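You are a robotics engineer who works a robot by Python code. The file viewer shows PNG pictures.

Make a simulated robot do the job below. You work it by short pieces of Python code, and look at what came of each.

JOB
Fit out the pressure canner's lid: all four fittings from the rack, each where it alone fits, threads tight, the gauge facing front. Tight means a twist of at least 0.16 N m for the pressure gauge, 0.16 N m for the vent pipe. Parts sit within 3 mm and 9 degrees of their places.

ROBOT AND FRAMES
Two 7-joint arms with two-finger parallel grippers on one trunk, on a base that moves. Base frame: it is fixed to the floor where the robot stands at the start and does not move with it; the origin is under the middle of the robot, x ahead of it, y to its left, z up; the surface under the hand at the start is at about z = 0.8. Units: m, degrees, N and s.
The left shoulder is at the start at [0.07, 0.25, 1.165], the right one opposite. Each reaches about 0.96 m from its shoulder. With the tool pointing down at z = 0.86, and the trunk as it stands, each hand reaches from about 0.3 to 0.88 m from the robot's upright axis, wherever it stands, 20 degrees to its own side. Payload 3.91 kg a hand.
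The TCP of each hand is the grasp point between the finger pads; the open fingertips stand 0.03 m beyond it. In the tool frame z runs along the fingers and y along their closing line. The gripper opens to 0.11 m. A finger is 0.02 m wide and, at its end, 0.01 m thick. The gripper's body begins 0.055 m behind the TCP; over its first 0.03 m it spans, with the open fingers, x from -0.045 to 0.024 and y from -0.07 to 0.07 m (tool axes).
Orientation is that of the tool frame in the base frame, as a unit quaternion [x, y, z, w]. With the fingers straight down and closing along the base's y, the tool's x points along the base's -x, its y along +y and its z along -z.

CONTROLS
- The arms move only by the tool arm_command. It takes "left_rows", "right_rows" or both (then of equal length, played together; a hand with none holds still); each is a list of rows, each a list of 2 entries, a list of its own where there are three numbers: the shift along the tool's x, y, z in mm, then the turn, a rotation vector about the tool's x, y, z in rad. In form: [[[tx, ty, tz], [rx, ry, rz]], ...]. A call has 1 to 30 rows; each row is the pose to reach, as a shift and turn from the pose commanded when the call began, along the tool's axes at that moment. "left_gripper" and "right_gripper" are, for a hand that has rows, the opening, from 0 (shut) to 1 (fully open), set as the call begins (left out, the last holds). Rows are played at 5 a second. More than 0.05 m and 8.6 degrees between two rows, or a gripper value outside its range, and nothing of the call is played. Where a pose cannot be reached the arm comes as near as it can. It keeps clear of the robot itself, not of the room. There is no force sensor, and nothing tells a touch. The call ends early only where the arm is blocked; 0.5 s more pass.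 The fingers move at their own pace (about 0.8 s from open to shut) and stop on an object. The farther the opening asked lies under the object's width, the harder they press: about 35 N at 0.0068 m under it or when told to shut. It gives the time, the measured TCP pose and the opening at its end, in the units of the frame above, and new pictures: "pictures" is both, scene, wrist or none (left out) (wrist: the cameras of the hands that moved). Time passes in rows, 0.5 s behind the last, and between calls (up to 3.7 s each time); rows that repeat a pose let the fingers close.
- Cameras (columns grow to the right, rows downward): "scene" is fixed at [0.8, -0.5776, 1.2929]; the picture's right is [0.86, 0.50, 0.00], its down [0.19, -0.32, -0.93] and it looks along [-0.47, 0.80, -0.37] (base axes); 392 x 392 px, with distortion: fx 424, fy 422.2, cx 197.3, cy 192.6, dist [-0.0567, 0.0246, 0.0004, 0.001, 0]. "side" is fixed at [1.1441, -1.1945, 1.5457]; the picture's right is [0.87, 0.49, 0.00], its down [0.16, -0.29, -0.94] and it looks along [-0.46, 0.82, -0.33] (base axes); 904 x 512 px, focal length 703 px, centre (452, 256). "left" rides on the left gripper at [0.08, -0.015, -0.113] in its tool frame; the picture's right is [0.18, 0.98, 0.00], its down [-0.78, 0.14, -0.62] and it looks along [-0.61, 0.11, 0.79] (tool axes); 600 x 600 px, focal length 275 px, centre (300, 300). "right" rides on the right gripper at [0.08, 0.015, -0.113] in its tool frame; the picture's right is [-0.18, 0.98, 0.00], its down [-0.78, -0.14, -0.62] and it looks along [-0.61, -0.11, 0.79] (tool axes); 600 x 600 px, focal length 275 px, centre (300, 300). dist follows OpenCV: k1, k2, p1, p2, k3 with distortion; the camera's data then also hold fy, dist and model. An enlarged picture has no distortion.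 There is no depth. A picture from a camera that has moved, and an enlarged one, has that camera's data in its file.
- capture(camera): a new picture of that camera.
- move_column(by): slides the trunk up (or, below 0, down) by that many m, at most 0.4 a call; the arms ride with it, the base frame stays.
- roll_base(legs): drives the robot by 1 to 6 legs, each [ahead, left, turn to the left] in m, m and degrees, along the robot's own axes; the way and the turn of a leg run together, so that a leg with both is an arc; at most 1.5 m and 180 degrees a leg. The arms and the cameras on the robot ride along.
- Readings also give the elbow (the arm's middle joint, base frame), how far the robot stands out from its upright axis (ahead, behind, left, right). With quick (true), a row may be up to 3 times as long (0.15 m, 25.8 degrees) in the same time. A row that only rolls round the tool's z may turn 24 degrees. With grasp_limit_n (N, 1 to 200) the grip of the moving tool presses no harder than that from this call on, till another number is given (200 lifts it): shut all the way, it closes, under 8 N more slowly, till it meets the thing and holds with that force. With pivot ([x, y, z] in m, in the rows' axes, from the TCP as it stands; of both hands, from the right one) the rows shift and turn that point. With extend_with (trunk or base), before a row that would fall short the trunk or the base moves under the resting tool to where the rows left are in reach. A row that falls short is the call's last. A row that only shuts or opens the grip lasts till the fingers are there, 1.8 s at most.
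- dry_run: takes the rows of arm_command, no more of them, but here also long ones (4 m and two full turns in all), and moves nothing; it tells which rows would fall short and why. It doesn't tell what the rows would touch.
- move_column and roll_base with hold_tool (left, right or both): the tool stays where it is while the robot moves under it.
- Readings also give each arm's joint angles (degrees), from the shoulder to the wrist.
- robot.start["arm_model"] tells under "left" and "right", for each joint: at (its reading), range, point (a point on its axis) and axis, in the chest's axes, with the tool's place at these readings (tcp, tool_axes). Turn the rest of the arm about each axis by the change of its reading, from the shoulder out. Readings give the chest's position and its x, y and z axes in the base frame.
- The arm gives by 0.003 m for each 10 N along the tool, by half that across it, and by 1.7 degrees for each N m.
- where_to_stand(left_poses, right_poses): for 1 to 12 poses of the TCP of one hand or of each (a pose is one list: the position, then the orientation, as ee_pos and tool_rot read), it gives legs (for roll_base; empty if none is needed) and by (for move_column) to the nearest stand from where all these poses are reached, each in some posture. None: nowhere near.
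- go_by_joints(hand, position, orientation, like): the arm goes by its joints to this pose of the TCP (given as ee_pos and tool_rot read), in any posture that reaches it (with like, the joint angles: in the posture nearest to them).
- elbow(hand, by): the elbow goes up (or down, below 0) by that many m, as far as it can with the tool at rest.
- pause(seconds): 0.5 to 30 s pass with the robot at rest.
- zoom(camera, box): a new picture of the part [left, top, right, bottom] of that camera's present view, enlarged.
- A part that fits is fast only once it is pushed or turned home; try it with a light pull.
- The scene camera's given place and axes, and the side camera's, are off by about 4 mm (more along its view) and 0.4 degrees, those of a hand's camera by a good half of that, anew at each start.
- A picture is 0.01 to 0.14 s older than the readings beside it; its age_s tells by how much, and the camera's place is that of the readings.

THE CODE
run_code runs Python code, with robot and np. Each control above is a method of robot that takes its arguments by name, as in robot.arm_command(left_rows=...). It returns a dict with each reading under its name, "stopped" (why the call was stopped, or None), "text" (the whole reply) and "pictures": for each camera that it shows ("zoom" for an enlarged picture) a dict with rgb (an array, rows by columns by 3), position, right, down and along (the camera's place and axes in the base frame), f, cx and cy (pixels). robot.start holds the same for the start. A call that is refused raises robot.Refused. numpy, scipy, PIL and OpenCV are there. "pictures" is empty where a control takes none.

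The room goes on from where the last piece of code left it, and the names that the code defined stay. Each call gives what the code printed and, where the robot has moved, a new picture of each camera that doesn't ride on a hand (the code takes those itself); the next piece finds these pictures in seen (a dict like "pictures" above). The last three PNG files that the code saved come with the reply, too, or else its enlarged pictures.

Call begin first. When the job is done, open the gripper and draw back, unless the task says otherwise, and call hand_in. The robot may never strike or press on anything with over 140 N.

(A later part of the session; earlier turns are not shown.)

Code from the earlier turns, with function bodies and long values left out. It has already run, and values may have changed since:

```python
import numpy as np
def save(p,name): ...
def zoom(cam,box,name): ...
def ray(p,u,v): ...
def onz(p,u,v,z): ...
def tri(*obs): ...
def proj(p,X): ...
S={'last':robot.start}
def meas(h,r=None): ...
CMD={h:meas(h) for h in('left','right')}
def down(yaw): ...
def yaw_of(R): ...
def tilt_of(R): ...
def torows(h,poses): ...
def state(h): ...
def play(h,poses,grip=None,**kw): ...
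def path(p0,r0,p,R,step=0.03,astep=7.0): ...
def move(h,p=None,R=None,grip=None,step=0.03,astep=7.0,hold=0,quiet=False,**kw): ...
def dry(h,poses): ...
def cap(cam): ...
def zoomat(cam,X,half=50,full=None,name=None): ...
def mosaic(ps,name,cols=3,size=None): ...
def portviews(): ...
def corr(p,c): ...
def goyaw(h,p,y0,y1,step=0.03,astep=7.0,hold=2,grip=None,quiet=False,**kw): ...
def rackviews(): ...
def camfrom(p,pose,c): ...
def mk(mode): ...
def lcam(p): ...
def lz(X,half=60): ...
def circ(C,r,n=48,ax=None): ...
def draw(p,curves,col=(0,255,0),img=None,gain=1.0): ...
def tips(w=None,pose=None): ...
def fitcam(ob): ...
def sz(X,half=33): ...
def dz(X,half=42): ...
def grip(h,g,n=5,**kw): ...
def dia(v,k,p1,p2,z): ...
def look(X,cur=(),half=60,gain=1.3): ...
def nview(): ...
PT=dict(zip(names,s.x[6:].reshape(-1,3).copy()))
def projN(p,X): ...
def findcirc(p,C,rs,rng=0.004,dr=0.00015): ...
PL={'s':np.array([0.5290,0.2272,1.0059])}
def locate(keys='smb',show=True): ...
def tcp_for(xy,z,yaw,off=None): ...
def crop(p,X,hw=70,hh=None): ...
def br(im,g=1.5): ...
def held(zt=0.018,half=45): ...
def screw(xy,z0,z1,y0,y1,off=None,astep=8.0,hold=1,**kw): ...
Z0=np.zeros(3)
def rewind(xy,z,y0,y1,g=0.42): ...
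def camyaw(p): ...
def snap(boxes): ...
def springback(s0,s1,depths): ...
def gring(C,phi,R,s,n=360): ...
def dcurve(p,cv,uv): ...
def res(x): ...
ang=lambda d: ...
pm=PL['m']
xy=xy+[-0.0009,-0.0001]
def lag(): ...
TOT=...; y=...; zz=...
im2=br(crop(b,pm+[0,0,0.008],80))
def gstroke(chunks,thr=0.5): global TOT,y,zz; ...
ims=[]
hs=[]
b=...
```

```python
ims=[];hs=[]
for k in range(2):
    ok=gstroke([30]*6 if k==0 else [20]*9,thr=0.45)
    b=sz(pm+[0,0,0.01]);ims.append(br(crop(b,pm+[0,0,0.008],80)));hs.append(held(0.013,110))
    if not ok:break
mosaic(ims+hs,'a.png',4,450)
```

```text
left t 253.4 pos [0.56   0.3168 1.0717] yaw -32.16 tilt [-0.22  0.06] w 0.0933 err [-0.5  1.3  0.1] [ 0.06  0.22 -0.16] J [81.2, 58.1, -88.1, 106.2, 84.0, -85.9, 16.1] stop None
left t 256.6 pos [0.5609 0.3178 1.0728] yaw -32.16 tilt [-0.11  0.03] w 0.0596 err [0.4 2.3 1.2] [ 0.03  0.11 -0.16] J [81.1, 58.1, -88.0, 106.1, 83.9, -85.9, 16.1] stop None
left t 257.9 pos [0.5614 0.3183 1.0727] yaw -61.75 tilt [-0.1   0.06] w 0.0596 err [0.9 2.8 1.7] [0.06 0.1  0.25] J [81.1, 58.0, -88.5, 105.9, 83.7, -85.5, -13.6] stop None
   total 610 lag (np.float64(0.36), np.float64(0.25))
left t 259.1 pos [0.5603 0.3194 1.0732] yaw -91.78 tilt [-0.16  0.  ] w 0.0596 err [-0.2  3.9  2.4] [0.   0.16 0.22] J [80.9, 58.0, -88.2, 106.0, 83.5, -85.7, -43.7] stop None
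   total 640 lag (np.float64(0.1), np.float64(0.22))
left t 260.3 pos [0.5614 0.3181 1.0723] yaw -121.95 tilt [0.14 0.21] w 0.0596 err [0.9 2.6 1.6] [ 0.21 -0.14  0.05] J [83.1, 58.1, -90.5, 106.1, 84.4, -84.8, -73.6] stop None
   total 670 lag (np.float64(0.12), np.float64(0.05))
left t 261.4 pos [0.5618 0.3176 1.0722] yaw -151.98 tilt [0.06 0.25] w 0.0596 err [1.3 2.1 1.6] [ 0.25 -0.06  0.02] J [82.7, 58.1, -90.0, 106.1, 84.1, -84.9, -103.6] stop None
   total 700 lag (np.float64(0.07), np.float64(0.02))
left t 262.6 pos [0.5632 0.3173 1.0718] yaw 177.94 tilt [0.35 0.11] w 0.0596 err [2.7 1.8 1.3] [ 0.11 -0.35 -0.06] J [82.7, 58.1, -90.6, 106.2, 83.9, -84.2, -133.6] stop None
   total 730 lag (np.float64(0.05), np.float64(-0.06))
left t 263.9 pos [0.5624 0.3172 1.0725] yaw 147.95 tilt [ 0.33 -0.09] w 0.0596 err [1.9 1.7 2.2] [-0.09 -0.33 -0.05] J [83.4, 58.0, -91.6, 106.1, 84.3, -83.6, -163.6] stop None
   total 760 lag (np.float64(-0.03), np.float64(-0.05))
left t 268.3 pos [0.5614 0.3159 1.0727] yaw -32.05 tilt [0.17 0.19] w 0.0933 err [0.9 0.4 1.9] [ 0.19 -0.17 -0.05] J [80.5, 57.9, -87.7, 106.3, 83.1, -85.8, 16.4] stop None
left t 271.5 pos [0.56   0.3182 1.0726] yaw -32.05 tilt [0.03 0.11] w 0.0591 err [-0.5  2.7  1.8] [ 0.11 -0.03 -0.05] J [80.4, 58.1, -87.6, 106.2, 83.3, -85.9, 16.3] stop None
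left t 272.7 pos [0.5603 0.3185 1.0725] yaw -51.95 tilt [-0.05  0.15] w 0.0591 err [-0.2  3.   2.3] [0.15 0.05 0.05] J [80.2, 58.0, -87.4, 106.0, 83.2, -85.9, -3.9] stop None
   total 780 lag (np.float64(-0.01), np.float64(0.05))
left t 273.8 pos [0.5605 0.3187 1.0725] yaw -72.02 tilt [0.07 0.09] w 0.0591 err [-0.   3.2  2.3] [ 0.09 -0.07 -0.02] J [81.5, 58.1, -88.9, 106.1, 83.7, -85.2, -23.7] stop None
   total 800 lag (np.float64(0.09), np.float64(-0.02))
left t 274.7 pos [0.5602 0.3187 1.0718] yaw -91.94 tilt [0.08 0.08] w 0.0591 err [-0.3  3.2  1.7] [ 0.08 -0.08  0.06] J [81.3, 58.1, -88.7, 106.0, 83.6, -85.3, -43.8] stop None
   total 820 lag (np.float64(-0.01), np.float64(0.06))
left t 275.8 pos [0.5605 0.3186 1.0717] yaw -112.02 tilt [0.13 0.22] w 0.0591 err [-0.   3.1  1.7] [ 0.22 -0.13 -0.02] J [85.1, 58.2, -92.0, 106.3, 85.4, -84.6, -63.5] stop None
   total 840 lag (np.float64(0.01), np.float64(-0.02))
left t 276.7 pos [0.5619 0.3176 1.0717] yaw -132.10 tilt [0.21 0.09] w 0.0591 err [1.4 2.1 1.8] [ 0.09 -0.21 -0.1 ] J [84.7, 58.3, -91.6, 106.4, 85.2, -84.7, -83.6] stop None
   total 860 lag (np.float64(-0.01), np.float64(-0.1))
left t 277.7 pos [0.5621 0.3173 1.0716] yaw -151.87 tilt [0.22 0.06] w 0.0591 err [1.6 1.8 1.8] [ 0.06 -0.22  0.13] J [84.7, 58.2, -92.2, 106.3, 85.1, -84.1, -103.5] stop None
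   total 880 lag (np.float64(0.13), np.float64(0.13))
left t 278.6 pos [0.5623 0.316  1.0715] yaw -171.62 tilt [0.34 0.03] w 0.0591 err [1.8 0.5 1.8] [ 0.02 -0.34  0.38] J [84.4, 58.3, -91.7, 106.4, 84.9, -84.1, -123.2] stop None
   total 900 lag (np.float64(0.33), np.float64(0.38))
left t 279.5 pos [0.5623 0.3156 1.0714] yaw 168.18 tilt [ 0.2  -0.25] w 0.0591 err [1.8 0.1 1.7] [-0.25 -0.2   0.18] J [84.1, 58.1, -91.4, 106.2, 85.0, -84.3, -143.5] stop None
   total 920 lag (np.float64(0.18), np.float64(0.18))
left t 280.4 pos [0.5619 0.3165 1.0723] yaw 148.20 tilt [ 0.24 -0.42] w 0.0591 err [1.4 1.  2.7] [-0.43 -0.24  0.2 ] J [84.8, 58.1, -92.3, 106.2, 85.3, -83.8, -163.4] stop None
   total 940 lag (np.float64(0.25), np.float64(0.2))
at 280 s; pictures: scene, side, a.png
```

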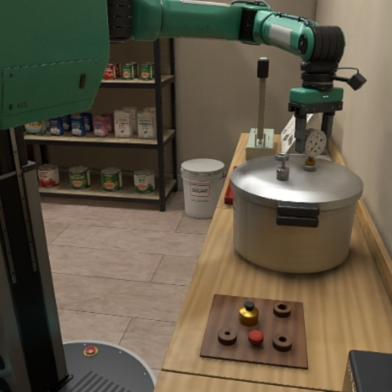

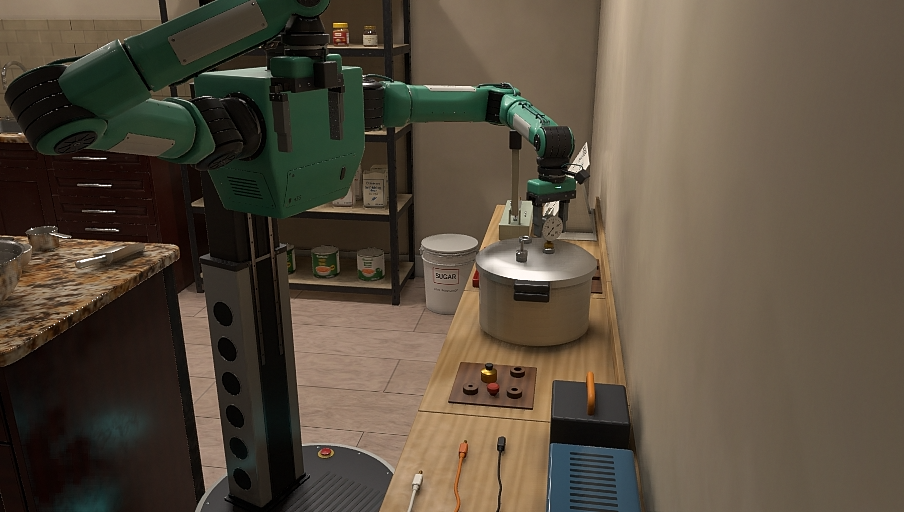

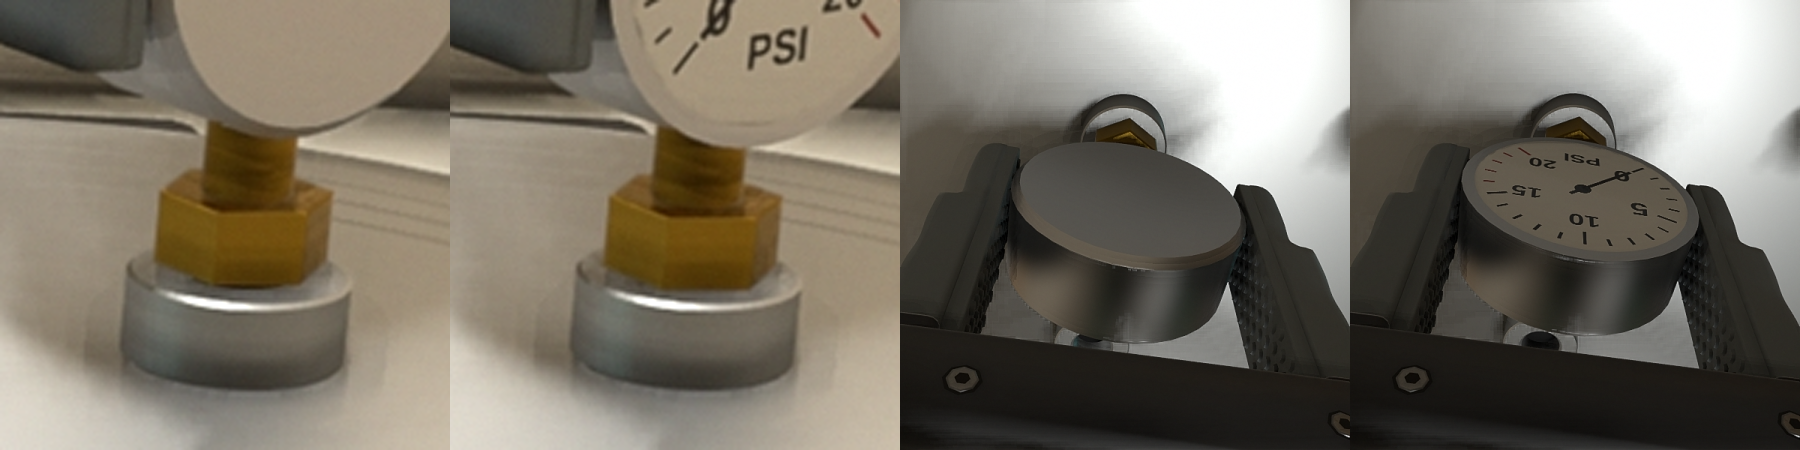

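```python
ok=gstroke([20,20,15,15,10,10,8,6,6,4,4,3,3,2,2],thr=0.5)
print(ok,y,TOT)
b=sz(pm+[0,0,0.01]);mosaic([br(crop(b,pm+[0,0,0.008],80)),held(0.013,110),cap('left')],'a.png',3,600)
```

```text
left t 285.1 pos [0.5599 0.3174 1.0718] yaw -31.94 tilt [-0.22  0.06] w 0.0932 err [-0.6  1.9  1.7] [0.06 0.22 0.06] J [84.3, 58.1, -90.9, 106.3, 85.4, -85.4, 16.5] stop None
left t 288.5 pos [0.5616 0.3181 1.0709] yaw -31.94 tilt [-0.08  0.14] w 0.0592 err [1.1 2.6 0.8] [0.14 0.08 0.06] J [84.2, 58.1, -90.8, 106.3, 85.3, -85.4, 16.4] stop None
left t 289.5 pos [0.5617 0.3182 1.0708] yaw -51.85 tilt [0.05 0.1 ] w 0.0592 err [1.2 2.7 1.3] [ 0.1  -0.05  0.15] J [83.8, 58.1, -90.4, 106.2, 85.1, -85.5, -3.6] stop None
   total 960 lag (np.float64(0.09), np.float64(0.15))
left t 290.4 pos [0.5619 0.3183 1.0708] yaw -72.02 tilt [0.07 0.09] w 0.0592 err [1.4 2.8 1.4] [ 0.09 -0.07 -0.02] J [83.9, 58.1, -90.9, 106.2, 85.0, -85.0, -23.6] stop None
   total 980 lag (np.float64(0.03), np.float64(-0.02))
left t 291.2 pos [0.5621 0.3184 1.0707] yaw -86.76 tilt [0. 0.] w 0.0592 err [1.6 2.9 1.3] [0.   0.   0.24] J [83.7, 58.1, -90.6, 106.1, 84.9, -85.1, -38.5] stop None
   total 995 lag (np.float64(0.24), np.float64(0.24))
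left t 291.9 pos [0.5617 0.3171 1.0718] yaw -102.02 tilt [0.09 0.07] w 0.0592 err [1.2 1.6 2.5] [ 0.07 -0.09 -0.02] J [83.5, 58.1, -90.4, 106.1, 84.8, -85.2, -53.8] stop None
   total 1010 lag (np.float64(0.02), np.float64(-0.02))
left t 292.6 pos [0.5618 0.3171 1.0718] yaw -111.86 tilt [ 0.16 -0.03] w 0.0592 err [1.3 1.6 2.6] [-0.03 -0.16  0.14] J [83.6, 58.1, -91.0, 106.2, 84.7, -84.6, -63.6] stop None
   total 1020 lag (np.float64(0.03), np.float64(0.14))
left t 293.3 pos [0.5618 0.3171 1.0718] yaw -122.10 tilt [0.1  0.06] w 0.0592 err [1.3 1.6 2.6] [ 0.06 -0.1  -0.1 ] J [83.5, 58.1, -90.8, 106.2, 84.6, -84.7, -73.8] stop None
   total 1030 lag (np.float64(-0.1), np.float64(-0.1))
left t 293.8 pos [0.5619 0.317  1.0717] yaw -129.95 tilt [0.1  0.05] w 0.0592 err [1.4 1.5 2.5] [ 0.05 -0.1   0.05] J [83.4, 58.1, -90.7, 106.2, 84.6, -84.7, -81.5] stop None
   total 1038 lag (np.float64(0.08), np.float64(0.05))
left t 294.3 pos [0.562  0.317  1.0717] yaw -135.84 tilt [0.11 0.04] w 0.0592 err [1.5 1.5 2.6] [ 0.04 -0.11  0.16] J [83.3, 58.0, -90.6, 106.1, 84.6, -84.8, -87.4] stop None
   total 1044 lag (np.float64(0.17), np.float64(0.16))
left t 294.9 pos [0.5621 0.3169 1.0717] yaw -142.08 tilt [0.11 0.04] w 0.0592 err [1.6 1.4 2.6] [ 0.04 -0.11 -0.08] J [83.2, 58.0, -90.5, 106.1, 84.5, -84.9, -93.6] stop None
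   total 1050 lag (np.float64(-0.04), np.float64(-0.08))
left t 295.4 pos [0.5621 0.3169 1.0717] yaw -145.70 tilt [0.08 0.14] w 0.0592 err [1.6 1.4 2.6] [ 0.14 -0.08  0.3 ] J [83.1, 58.0, -90.4, 106.1, 84.5, -84.9, -97.4] stop None
   total 1054 lag (np.float64(0.33), np.float64(0.3))
left t 296.0 pos [0.5621 0.3168 1.0717] yaw -149.87 tilt [-0.03  0.11] w 0.0592 err [1.6 1.3 2.6] [0.11 0.03 0.13] J [83.1, 58.0, -90.3, 106.1, 84.5, -84.9, -101.5] stop None
   total 1058 lag (np.float64(0.23), np.float64(0.13))
left t 296.4 pos [0.5621 0.3168 1.0716] yaw -152.71 tilt [0. 0.] w 0.0592 err [1.6 1.3 2.5] [0.   0.   0.29] J [83.8, 58.1, -91.5, 106.1, 84.7, -84.3, -104.4] stop None
   total 1061 lag (np.float64(0.3), np.float64(0.29))
left t 297.0 pos [0.5621 0.3168 1.0716] yaw -155.51 tilt [0.11 0.02] w 0.0592 err [1.6 1.3 2.5] [ 0.02 -0.11  0.49] J [83.8, 58.1, -91.4, 106.1, 84.7, -84.3, -107.3] stop None
   total 1064 lag (np.float64(0.4), np.float64(0.49))
left t 297.7 pos [0.5621 0.3168 1.0716] yaw -157.63 tilt [-0.02  0.11] w 0.0592 err [1.6 1.3 2.5] [0.11 0.02 0.37] J [83.8, 58.1, -91.4, 106.1, 84.7, -84.3, -109.2] stop None
   total 1066 lag (np.float64(0.48), np.float64(0.37))
left t 298.2 pos [0.5621 0.3168 1.0716] yaw -159.38 tilt [0.11 0.02] w 0.0592 err [1.6 1.3 2.6] [ 0.02 -0.11  0.62] J [83.7, 58.1, -91.4, 106.1, 84.7, -84.3, -111.2] stop None
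   total 1068 lag (np.float64(0.51), np.float64(0.62))
False -160 1068
at 298 s; pictures: scene, side, a.png
```

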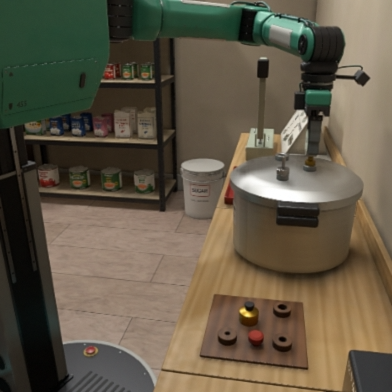

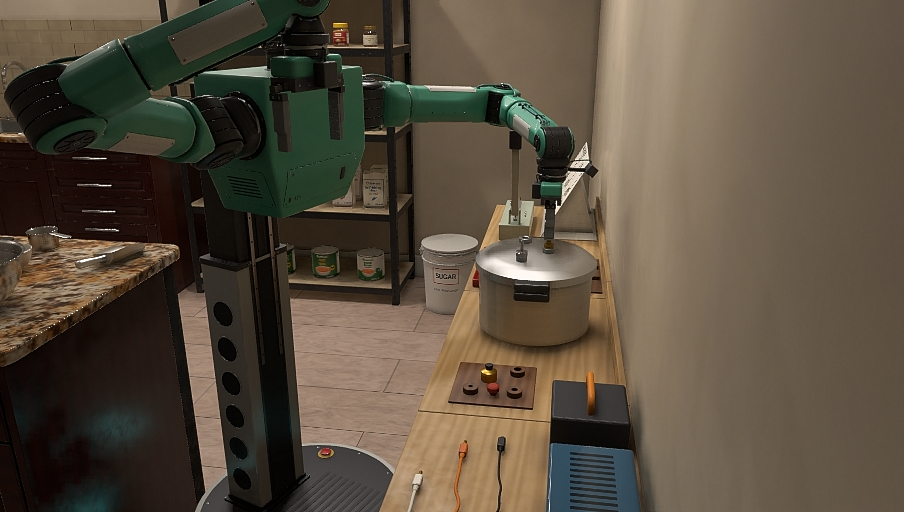

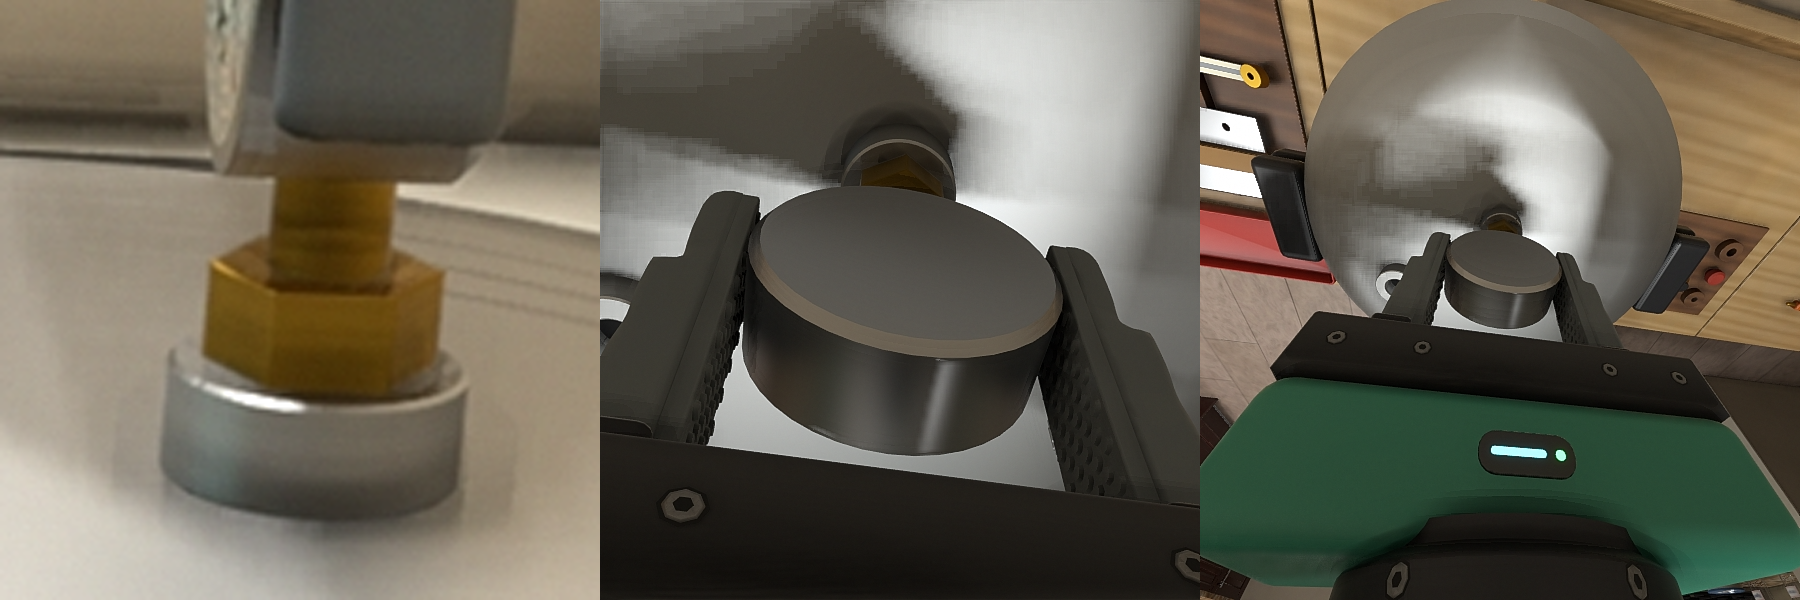

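```python
r=screw(xy,zz,zz,y,y-2,off=Z0,hold=2);y-=2;TOT+=2;print(lag())
boxes=[[0,40,100,140],[470,220,570,320],[0,260,100,360],[40,150,140,250]];depths=[0.815,0.815,0.0,0.96]
boxes[1]=[490,215,590,315]
s0=snap(boxes);grip('left',0.85,4);s1=snap(boxes)
springback(s0,s1,depths)
goyaw('left',[xy[0],xy[1],1.15],y,y,step=0.015)
Gc=np.array([xy[0],xy[1],1.0059+0.052])
g3=lz(Gc,75)
goyaw('left',[xy[0],xy[1],1.15],y,-70);g2=lz(Gc,75)
goyaw('left',[xy[0],xy[1],1.15],-70,20);g1=lz(Gc,75)
cur=[gring(Gc,200.2,0.030,0.0115),gring(Gc,200.2,0.030,-0.010)]
mosaic([g1,g2,g3]+[draw(g,cur) for g in(g1,g2,g3)],'b.png',3)
```

```text
left t 298.9 pos [0.5621 0.3168 1.0716] yaw -161.47 tilt [0.09 0.13] w 0.0592 err [1.6 1.3 2.6] [ 0.13 -0.1   0.53] J [83.7, 58.1, -91.3, 106.1, 84.7, -84.3, -113.2] stop None
(np.float64(0.44), np.float64(0.53))
left t 300.3 pos [0.5609 0.3165 1.0705] yaw -161.94 tilt [ 0.13 -0.1 ] w 0.0933 err [0.4 1.  1.5] [-0.1  -0.13  0.06] J [83.6, 58.1, -91.4, 106.2, 84.6, -84.3, -113.6] stop None
flow [-0.42  7.66] 15
flow [ 15.86 -12.58] 14
flow [8.69 5.76] 11
flow [-0.3   6.51] 8
shift mm [-1.19  0.54 -0.95] turn deg [-0.096  0.064 -0.481] => N m 0.28 cam yaw -161.55784175178454 -162.01235596309868
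left t 302.2 pos [0.5613 0.3174 1.1526] yaw -161.94 tilt [ 0.13 -0.1 ] w 0.0933 err [0.8 1.9 2.6] [-0.1  -0.13  0.06] J [90.1, 58.5, -87.8, 107.0, 90.5, -92.1, -113.5] stop None
left t 305.5 pos [0.561  0.3177 1.1516] yaw -69.80 tilt [0. 0.] w 0.0933 err [0.5 2.2 1.6] [0.  0.  0.2] J [89.0, 58.4, -86.7, 106.9, 90.0, -92.3, -21.4] stop None
left t 308.6 pos [0.5605 0.3182 1.1512] yaw 19.81 tilt [-0.15  0.21] w 0.0933 err [-0.   2.7  1.2] [ 0.21  0.15 -0.19] J [89.5, 58.4, -87.7, 106.9, 90.2, -91.9, 68.4] stop None
at 309 s; pictures: scene, side, b.png
```

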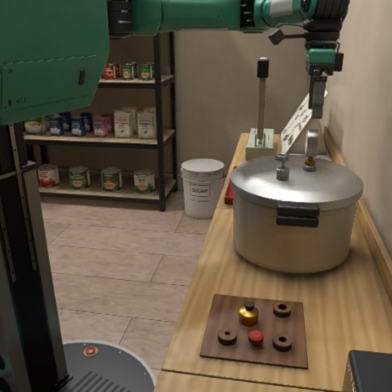

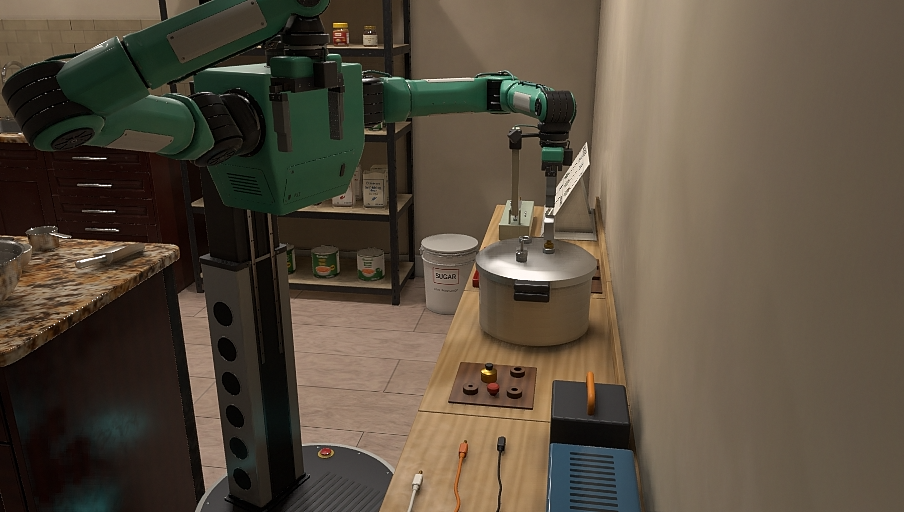

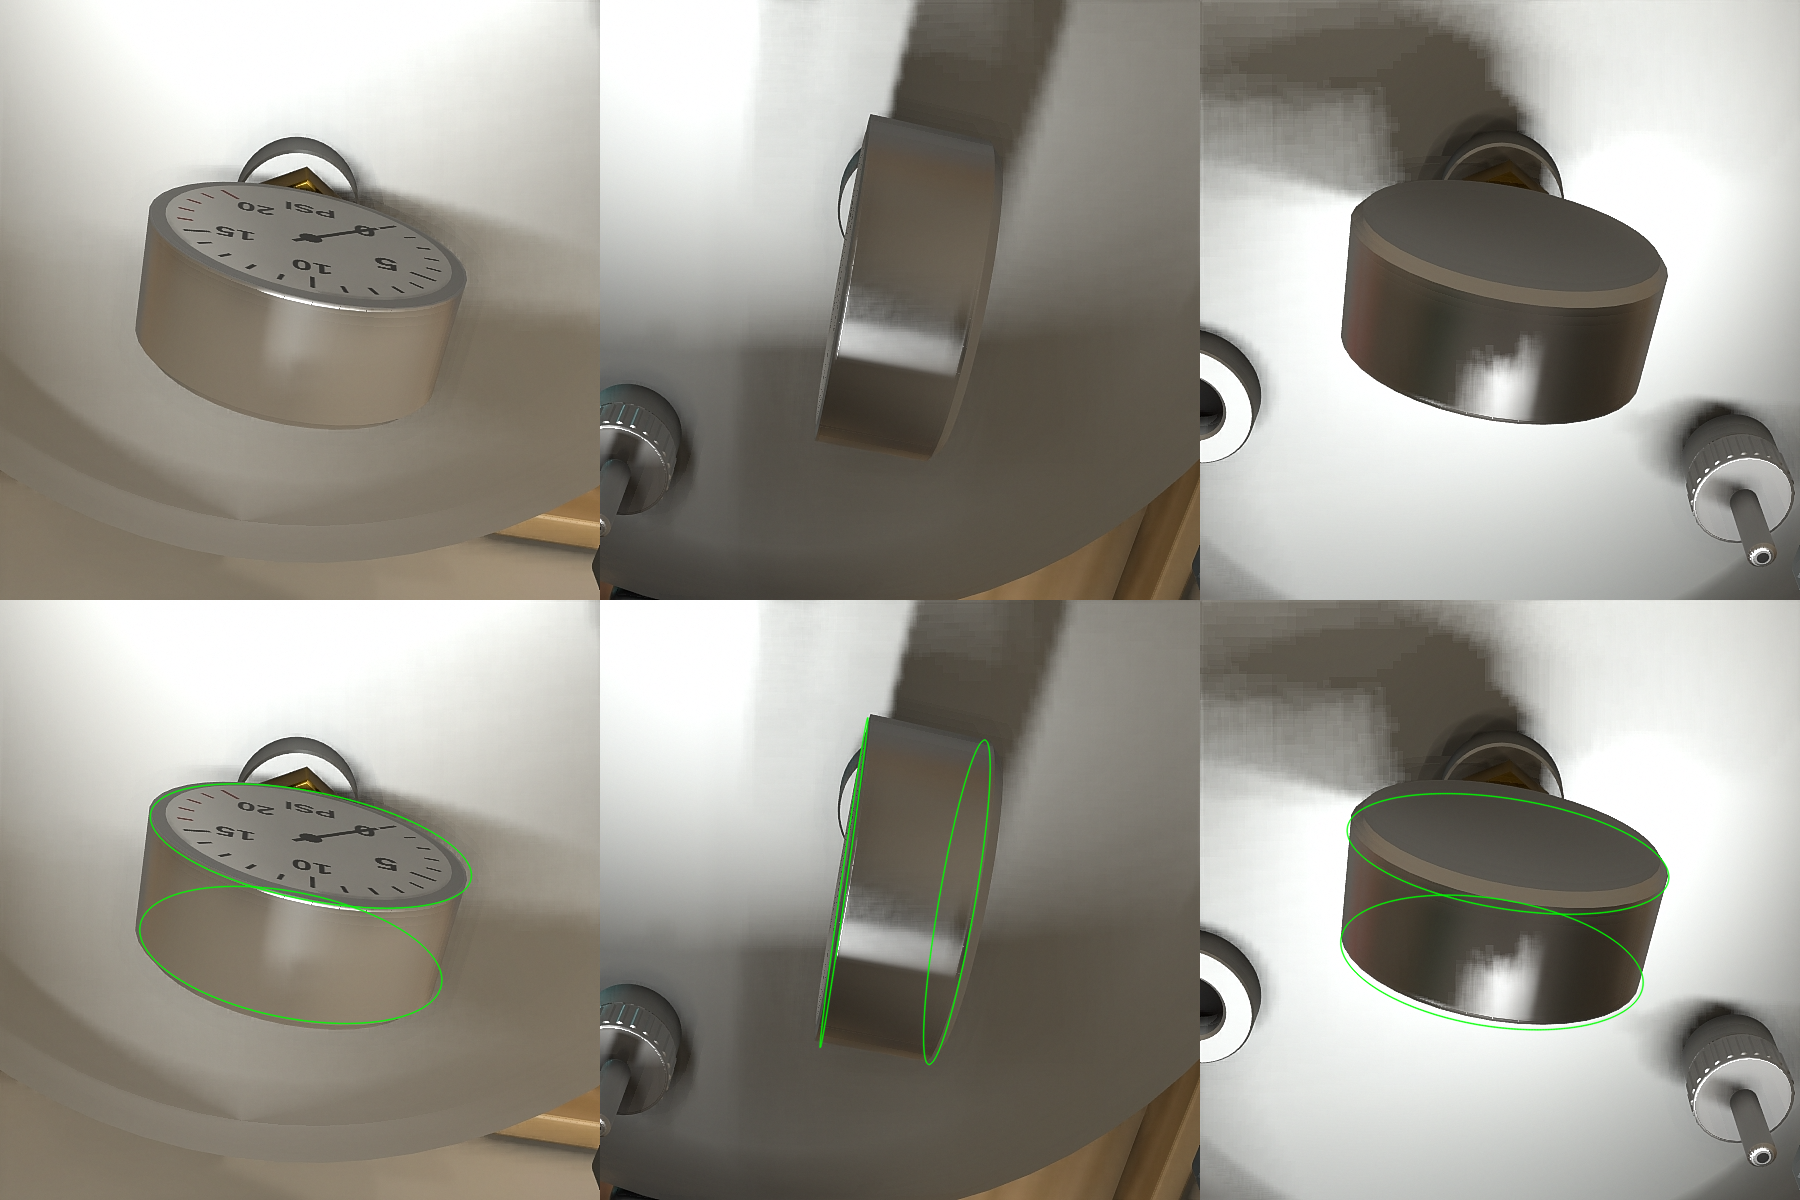

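```python
def clear():
    E=np.array(S['last']['left_elbow']);W=meas('left')[0]+[0,0,0.19];out=[]
    for X in(Gc,PL['s']+[0,0,0.04]):
        t=np.clip((X-E)@(W-E)/((W-E)@(W-E)),0,1);out.append(round(float(np.linalg.norm(E+t*(W-E)-X)),3))
    print('elbow',E,'forearm axis to gauge centre, vent tip',out)
goyaw('left',[0.55,0.25,1.18],20,20,hold=0)
pr=PT['red']
goyaw('left',[pr[0],pr[1],1.10],20,20,grip=0.42,hold=0);clear()
goyaw('left',[pr[0],pr[1],0.90],20,20,step=0.025);clear()
r1=lz(pr,50);w1=lz(PT['wt'],60)
goyaw('left',[pr[0],pr[1],0.90],20,-70);clear()
r2=lz(pr,50);w2=lz(PT['wt'],60)
goyaw('left',[pr[0],pr[1],0.90],-70,-160);clear()
r3=lz(pr,50);w3=lz(PT['wt'],60)
b=sz(pr);c=dz(pr)
cur=[circ(pr,0.009),circ(pr-[0,0,0.002],0.012)]
mosaic([draw(r,cur,gain=1.5) for r in(r1,r2,r3)],'a.png',3);mosaic([br(crop(b,pr-[0,0,0.01],100)),br(crop(c,pr-[0,0,0.01],70))],'b.png',2,700)
```

```text
left t 309.8 pos [0.5486 0.2519 1.1796] yaw 19.70 tilt [-0.04  0.23] w 0.0933 err [-1.4  1.9 -0.4] [ 0.23  0.04 -0.3 ] J [91.3, 52.0, -85.5, 109.8, 92.5, -95.0, 77.7] stop None
left t 312.6 pos [ 0.5964 -0.0535  1.1004] yaw 19.81 tilt [-0.15  0.21] w 0.0464 err [-0.7  1.8  0.4] [ 0.21  0.15 -0.19] J [86.5, 9.5, -90.5, 82.7, 86.7, -88.7, 93.2] stop None
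elbow [0.4667 0.2961 1.3041] forearm axis to gauge centre, vent tip [0.263, 0.257]
left t 315.5 pos [ 0.5968 -0.0543  0.9015] yaw 19.81 tilt [-0.15  0.21] w 0.0464 err [-0.3  1.   1.5] [ 0.21  0.15 -0.19] J [71.9, 5.8, -99.8, 71.4, 76.0, -73.8, 89.1] stop None
elbow [0.446  0.2701 1.2009] forearm axis to gauge centre, vent tip [0.182, 0.139]
left t 318.7 pos [ 0.5977 -0.0545  0.8997] yaw -70.05 tilt [0.07 0.09] w 0.0464 err [ 0.6  0.8 -0.3] [ 0.09 -0.07 -0.05] J [74.8, 5.2, -104.4, 71.2, 79.9, -70.5, -0.2] stop None
elbow [0.4554 0.2669 1.2199] forearm axis to gauge centre, vent tip [0.192, 0.149]
left t 321.9 pos [ 0.5977 -0.0536  0.9017] yaw -160.19 tilt [-0.09 -0.13] w 0.0464 err [0.6 1.7 1.7] [-0.13  0.09 -0.19] J [76.7, 4.7, -107.5, 71.4, 82.7, -68.3, -90.0] stop None
elbow [0.4584 0.2631 1.2327] forearm axis to gauge centre, vent tip [0.2, 0.158]
at 322 s; pictures: scene, side, a.png, b.png
```

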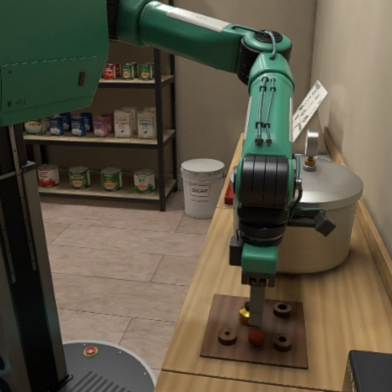

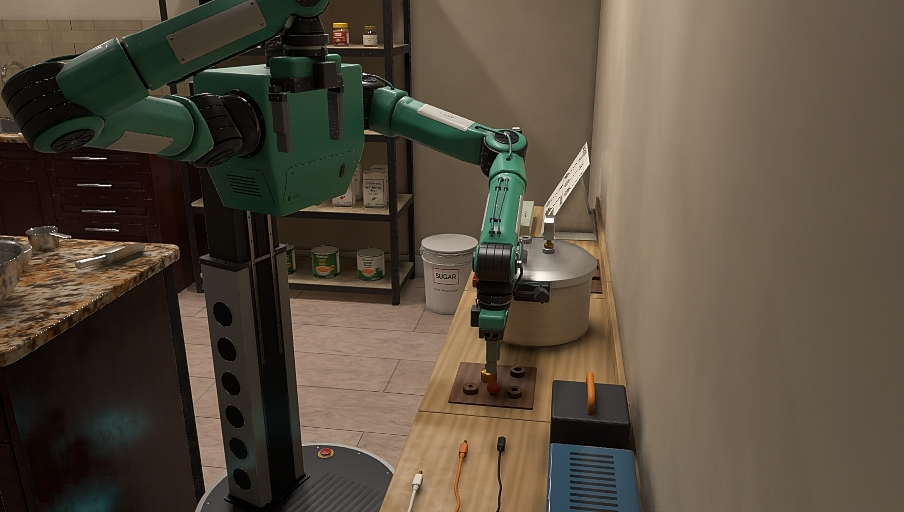

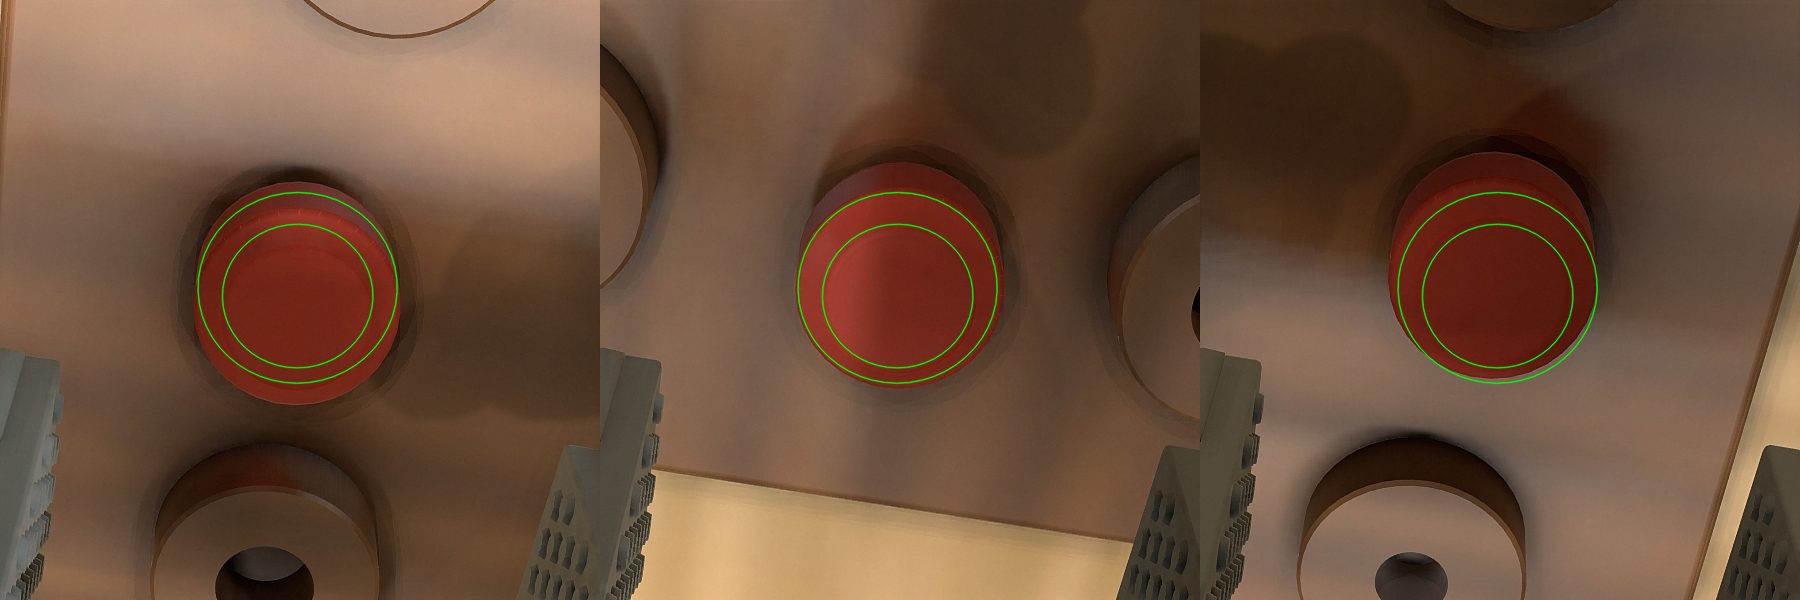

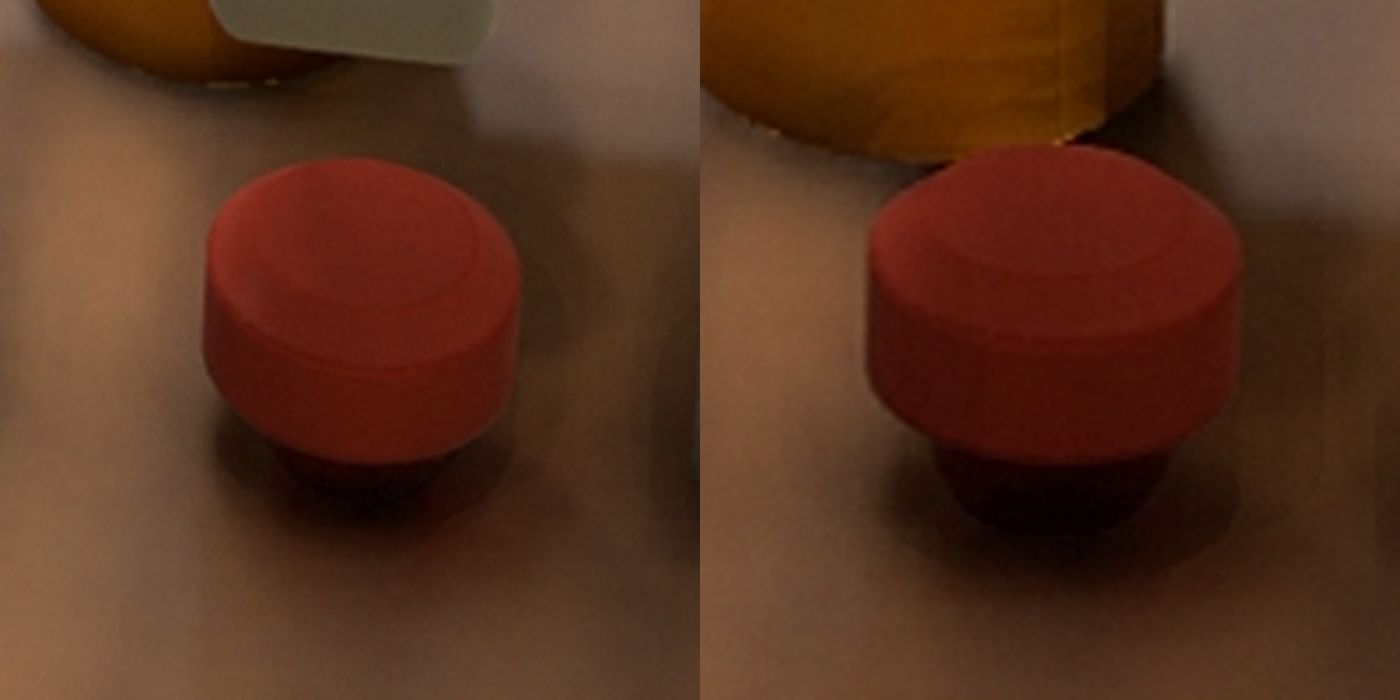

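```python
rxy=pr[:2]+[0.0011,0.0005]
goyaw('left',[rxy[0],rxy[1],0.89],-160,0,astep=8,grip=0.37)
goyaw('left',[rxy[0],rxy[1],0.8445],0,0,step=0.008);clear()
a0=lz([rxy[0],rxy[1],0.822],60)
C0=np.array([rxy[0],rxy[1],0.8225])
X,sc=findcirc(a0,C0,(0.0123,),rng=0.003);print((X-C0)*1000,sc)
b=sz(pr);c=dz(pr)
A=draw(a0,[circ(C0,0.0123),circ(C0-[0,0,0.009],0.0123)],gain=1.5);A=draw(a0,tips(),(0,200,255),A)
mosaic([A,br(crop(b,pr-[0,0,0.005],130))],'a.png',2,800)
```

```text
left t 326.7 pos [ 0.598  -0.0538  0.8904] yaw -0.00 tilt [-0.11 -0.11] w 0.0402 err [-0.2  1.   0.4] [-0.11  0.11  0.  ] J [71.4, 5.4, -100.5, 70.0, 76.0, -72.5, 68.5] stop None
left t 328.4 pos [ 0.5987 -0.0535  0.8453] yaw -0.00 tilt [-0.11 -0.11] w 0.0402 err [0.5 1.3 0.8] [-0.11  0.11  0.  ] J [68.3, 3.7, -102.4, 64.9, 75.1, -68.9, 66.4] stop None
elbow [0.4419 0.2561 1.1753] forearm axis to gauge centre, vent tip [0.171, 0.115]
[ 0.8 -0.1  0. ] 0.3096920580726795
at 328 s; pictures: scene, side, a.png
```

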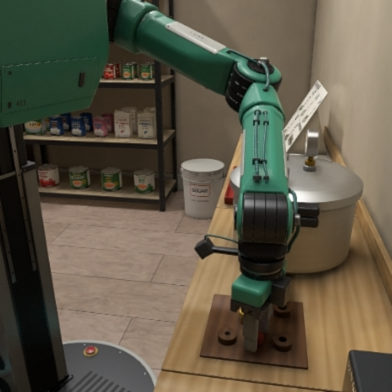

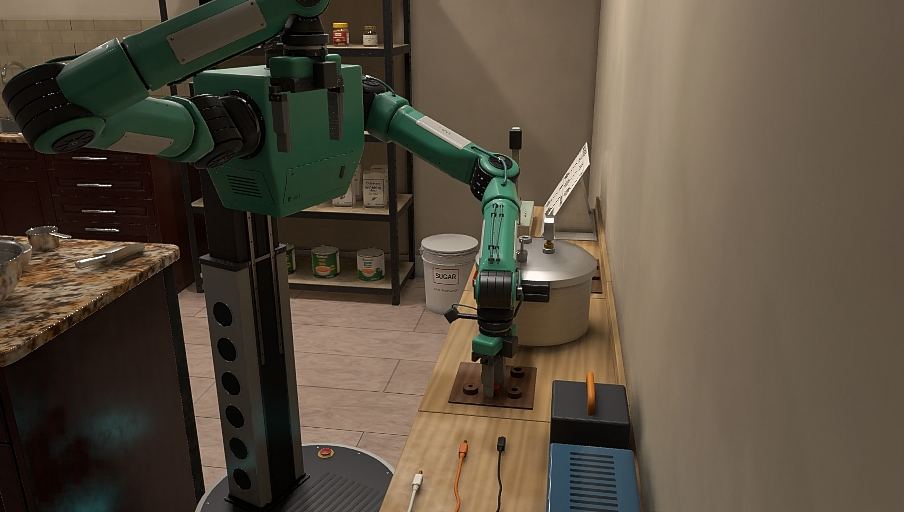

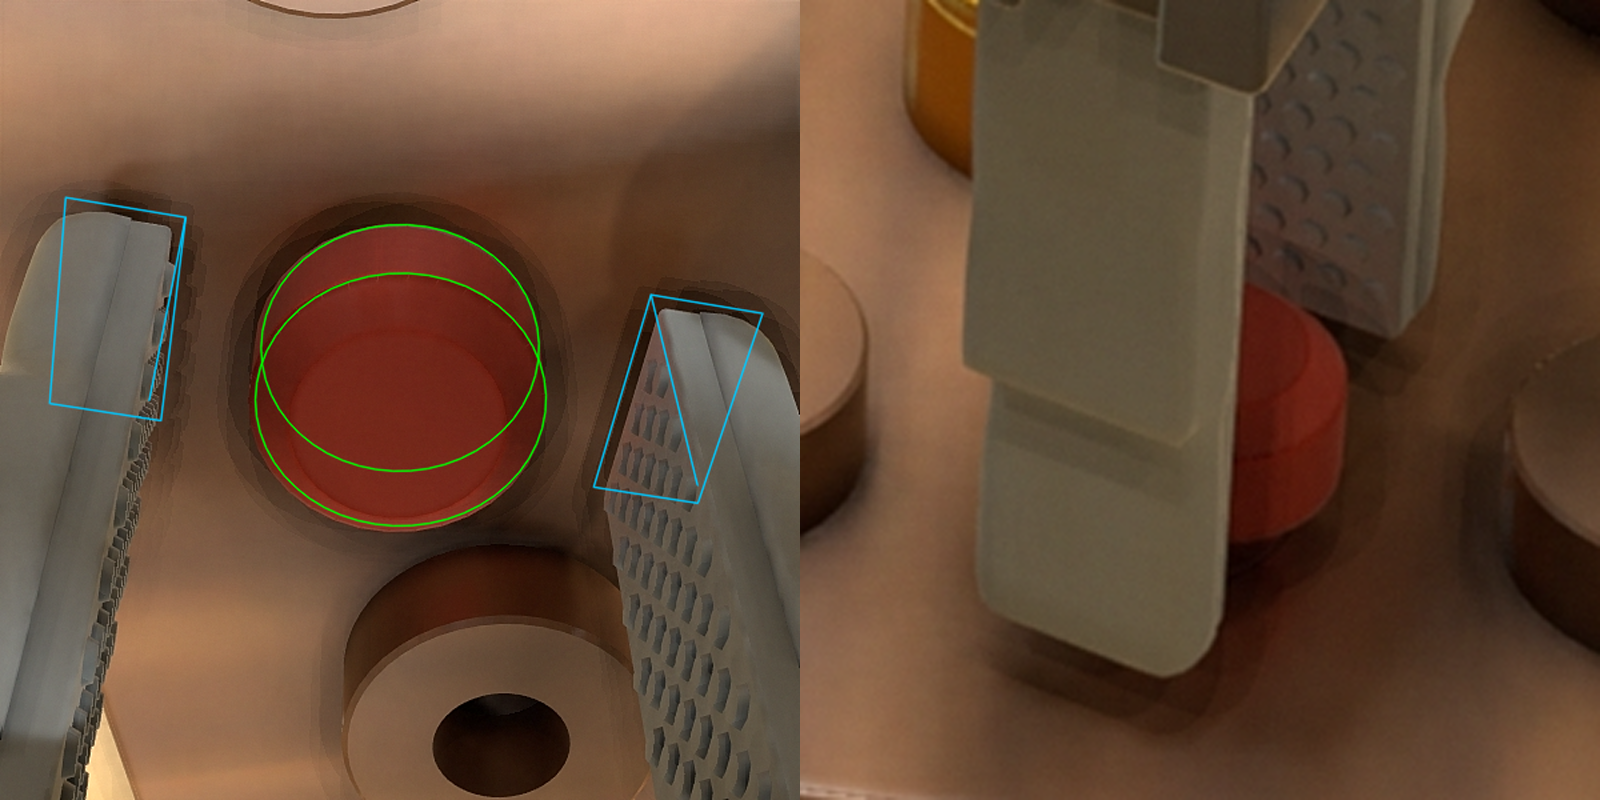

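```python
grip('left',0.0,6,grasp_limit_n=22)
goyaw('left',[rxy[0],rxy[1],0.875],0,0,step=0.008,hold=0)
a1=held(0.022,60)
goyaw('left',[0.59,-0.05,1.05],0,0,hold=0)
Pv=np.array([0.58,-0.05,1.19]);GV=[];yprev=0
for yy in(23,-157,-67):
    goyaw('left',Pv,yprev,yy,astep=8,hold=3);yprev=yy
    b=sz(Pv-[0,0,0.025],33);GV.append((b,CMD['left']))
mosaic([br(b['rgb'][90:300,90:300],1.4) for b,_ in GV],'a.png',3,630);save(a1,'b.png')
```

```text
left t 330.4 pos [ 0.5987 -0.0539  0.8448] yaw -0.00 tilt [0.11 0.11] w 0.0235 err [0.5 0.9 0.3] [ 0.11 -0.11  0.  ] J [68.2, 3.7, -102.5, 65.0, 74.7, -68.8, 66.7] stop None
left t 331.7 pos [ 0.5981 -0.0535  0.8766] yaw -0.00 tilt [0.11 0.11] w 0.0235 err [-0.1  1.3  1.6] [ 0.11 -0.11  0.  ] J [71.1, 4.9, -102.0, 68.9, 76.3, -70.8, 68.4] stop None
left t 333.4 pos [ 0.5909 -0.0488  1.0516] yaw 0.11 tilt [0.11 0.11] w 0.0235 err [0.9 1.2 1.6] [ 0.11 -0.11  0.11] J [83.7, 10.2, -94.1, 83.5, 84.2, -83.9, 73.9] stop None
left t 335.1 pos [ 0.5801 -0.0494  1.1925] yaw 22.73 tilt [0.07 0.25] w 0.0235 err [0.1 0.6 2.5] [ 0.25 -0.07 -0.27] J [94.7, 10.8, -87.6, 86.4, 94.2, -93.6, 98.6] stop None
left t 340.9 pos [ 0.5801 -0.0483  1.1906] yaw -156.82 tilt [-0.14  0.09] w 0.0235 err [0.1 1.7 0.6] [0.09 0.14 0.18] J [93.1, 10.8, -85.0, 86.3, 92.6, -95.7, -81.1] stop None
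left t 344.1 pos [ 0.5802 -0.0491  1.1915] yaw -67.00 tilt [-0.1   0.06] w 0.0235 err [0.2 0.9 1.5] [0.06 0.1  0.  ] J [94.9, 10.8, -86.8, 86.2, 94.4, -94.4, 8.7] stop None
at 344 s; pictures: scene, side, a.png, b.png
```

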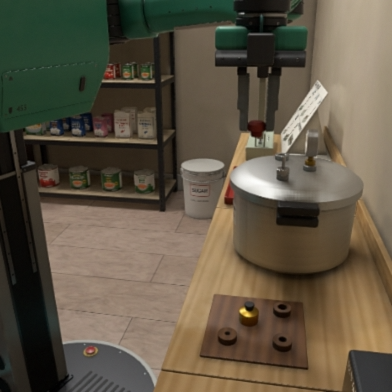

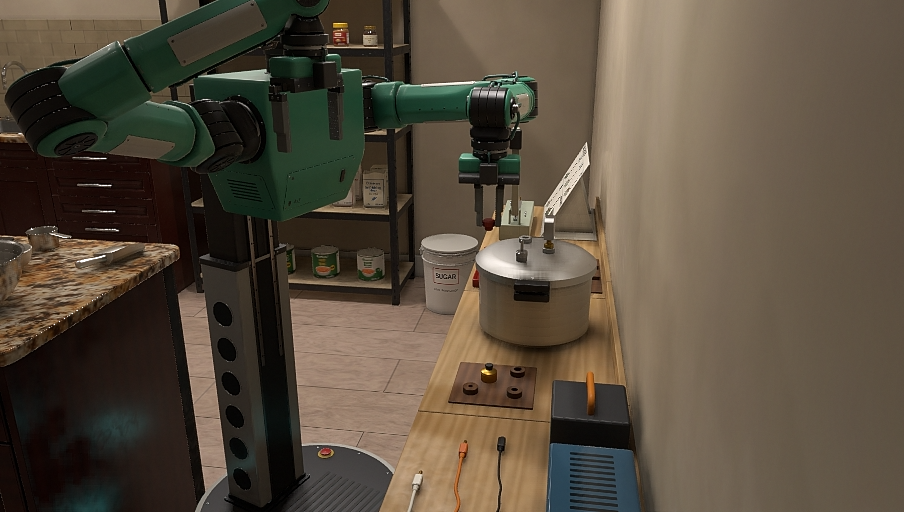

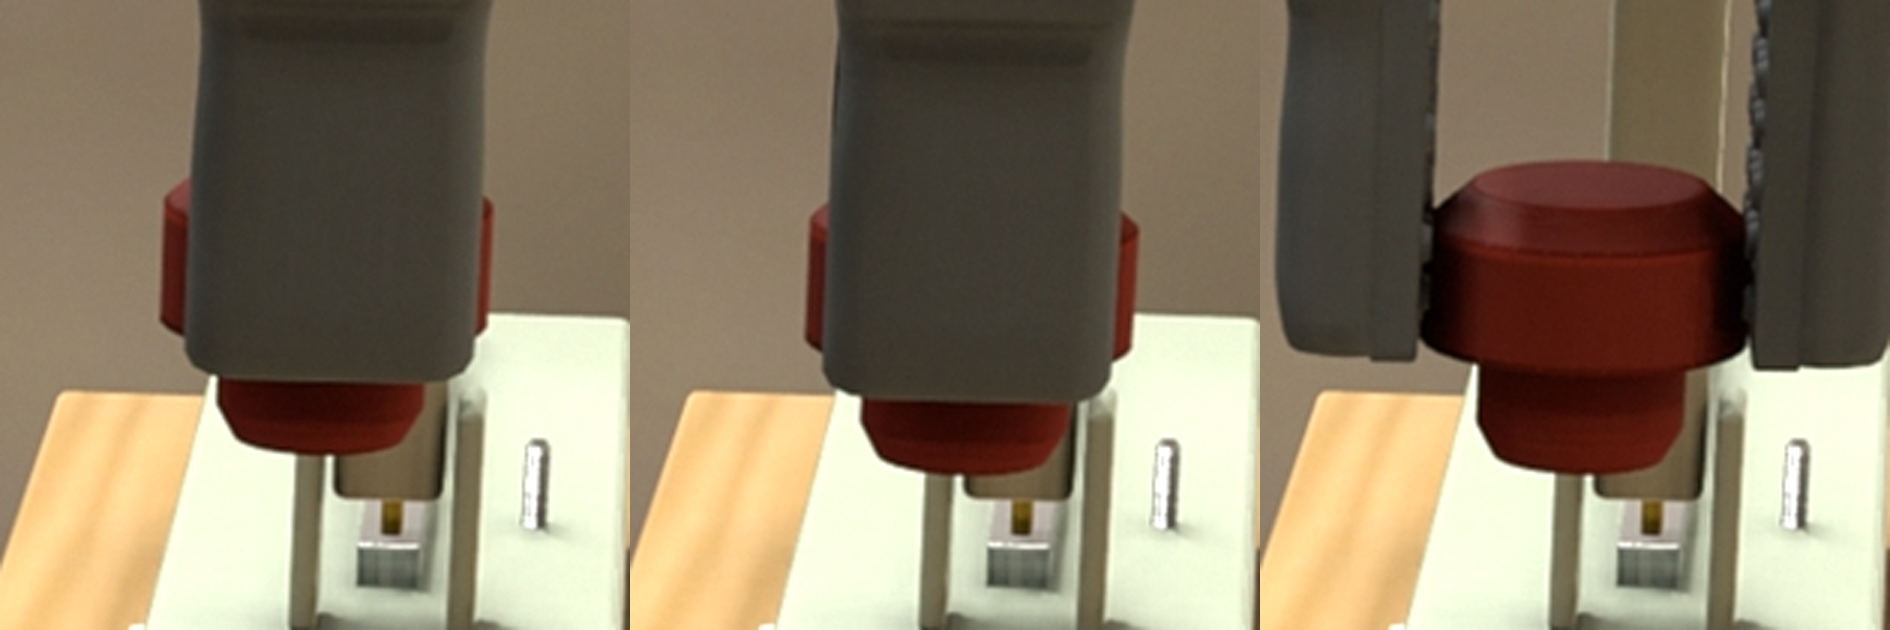

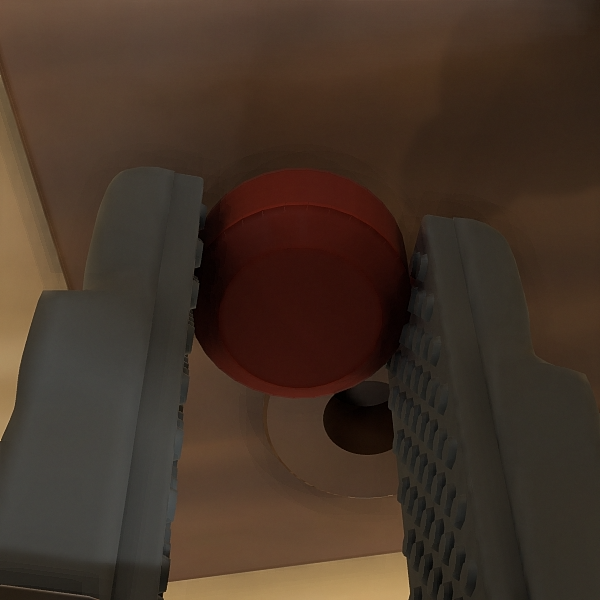

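```python
OFF=np.array([0.0004,0,0]);pb=PL['b']
goyaw('left',[0.50,0.2,1.19],-67,-60,hold=0)
goyaw('left',tcp_for(pb,1.17,-60),-60,-60,hold=0)
goyaw('left',tcp_for(pb,1.09,-60),-60,-60,step=0.015)
o1,i1=locate('b')
xy=pb[:2]+o1['b'][:2]
goyaw('left',tcp_for(xy,1.072,-60),-60,-60,step=0.006)
o2,i2=locate('b')
b=sz(pb+[0,0,0.03],50)
mosaic(i1+i2+[br(b['rgb'],1.2)],'a.png',3,600)
```

```text
left t 346.5 pos [0.5012 0.1983 1.1901] yaw -59.84 tilt [0.06 0.1 ] w 0.0235 err [ 1.2 -1.7  0.1] [ 0.1  -0.06  0.16] J [95.0, 48.7, -85.7, 117.7, 96.4, -95.5, 9.4] stop None
left t 348.7 pos [0.4803 0.3645 1.1722] yaw -59.84 tilt [0.06 0.1 ] w 0.0235 err [0.8 2.8 2.2] [ 0.1  -0.06  0.16] J [90.7, 71.7, -84.6, 119.5, 93.0, -95.1, -12.0] stop None
left t 350.4 pos [0.4804 0.3626 1.0908] yaw -59.84 tilt [0.06 0.1 ] w 0.0235 err [0.9 0.9 0.8] [ 0.1  -0.06  0.16] J [82.4, 71.7, -87.9, 119.7, 85.1, -86.6, -11.8] stop None
b [1.55 0.85 0.  ] 0.75
left t 351.7 pos [0.4806 0.3637 1.0736] yaw -59.84 tilt [0.06 0.1 ] w 0.0235 err [-0.4  1.1  1.6] [ 0.1  -0.06  0.16] J [81.1, 71.4, -89.8, 119.0, 83.3, -84.1, -12.0] stop None
b [ 2.55 -0.35  0.  ] 0.51
at 352 s; pictures: scene, side, a.png
```

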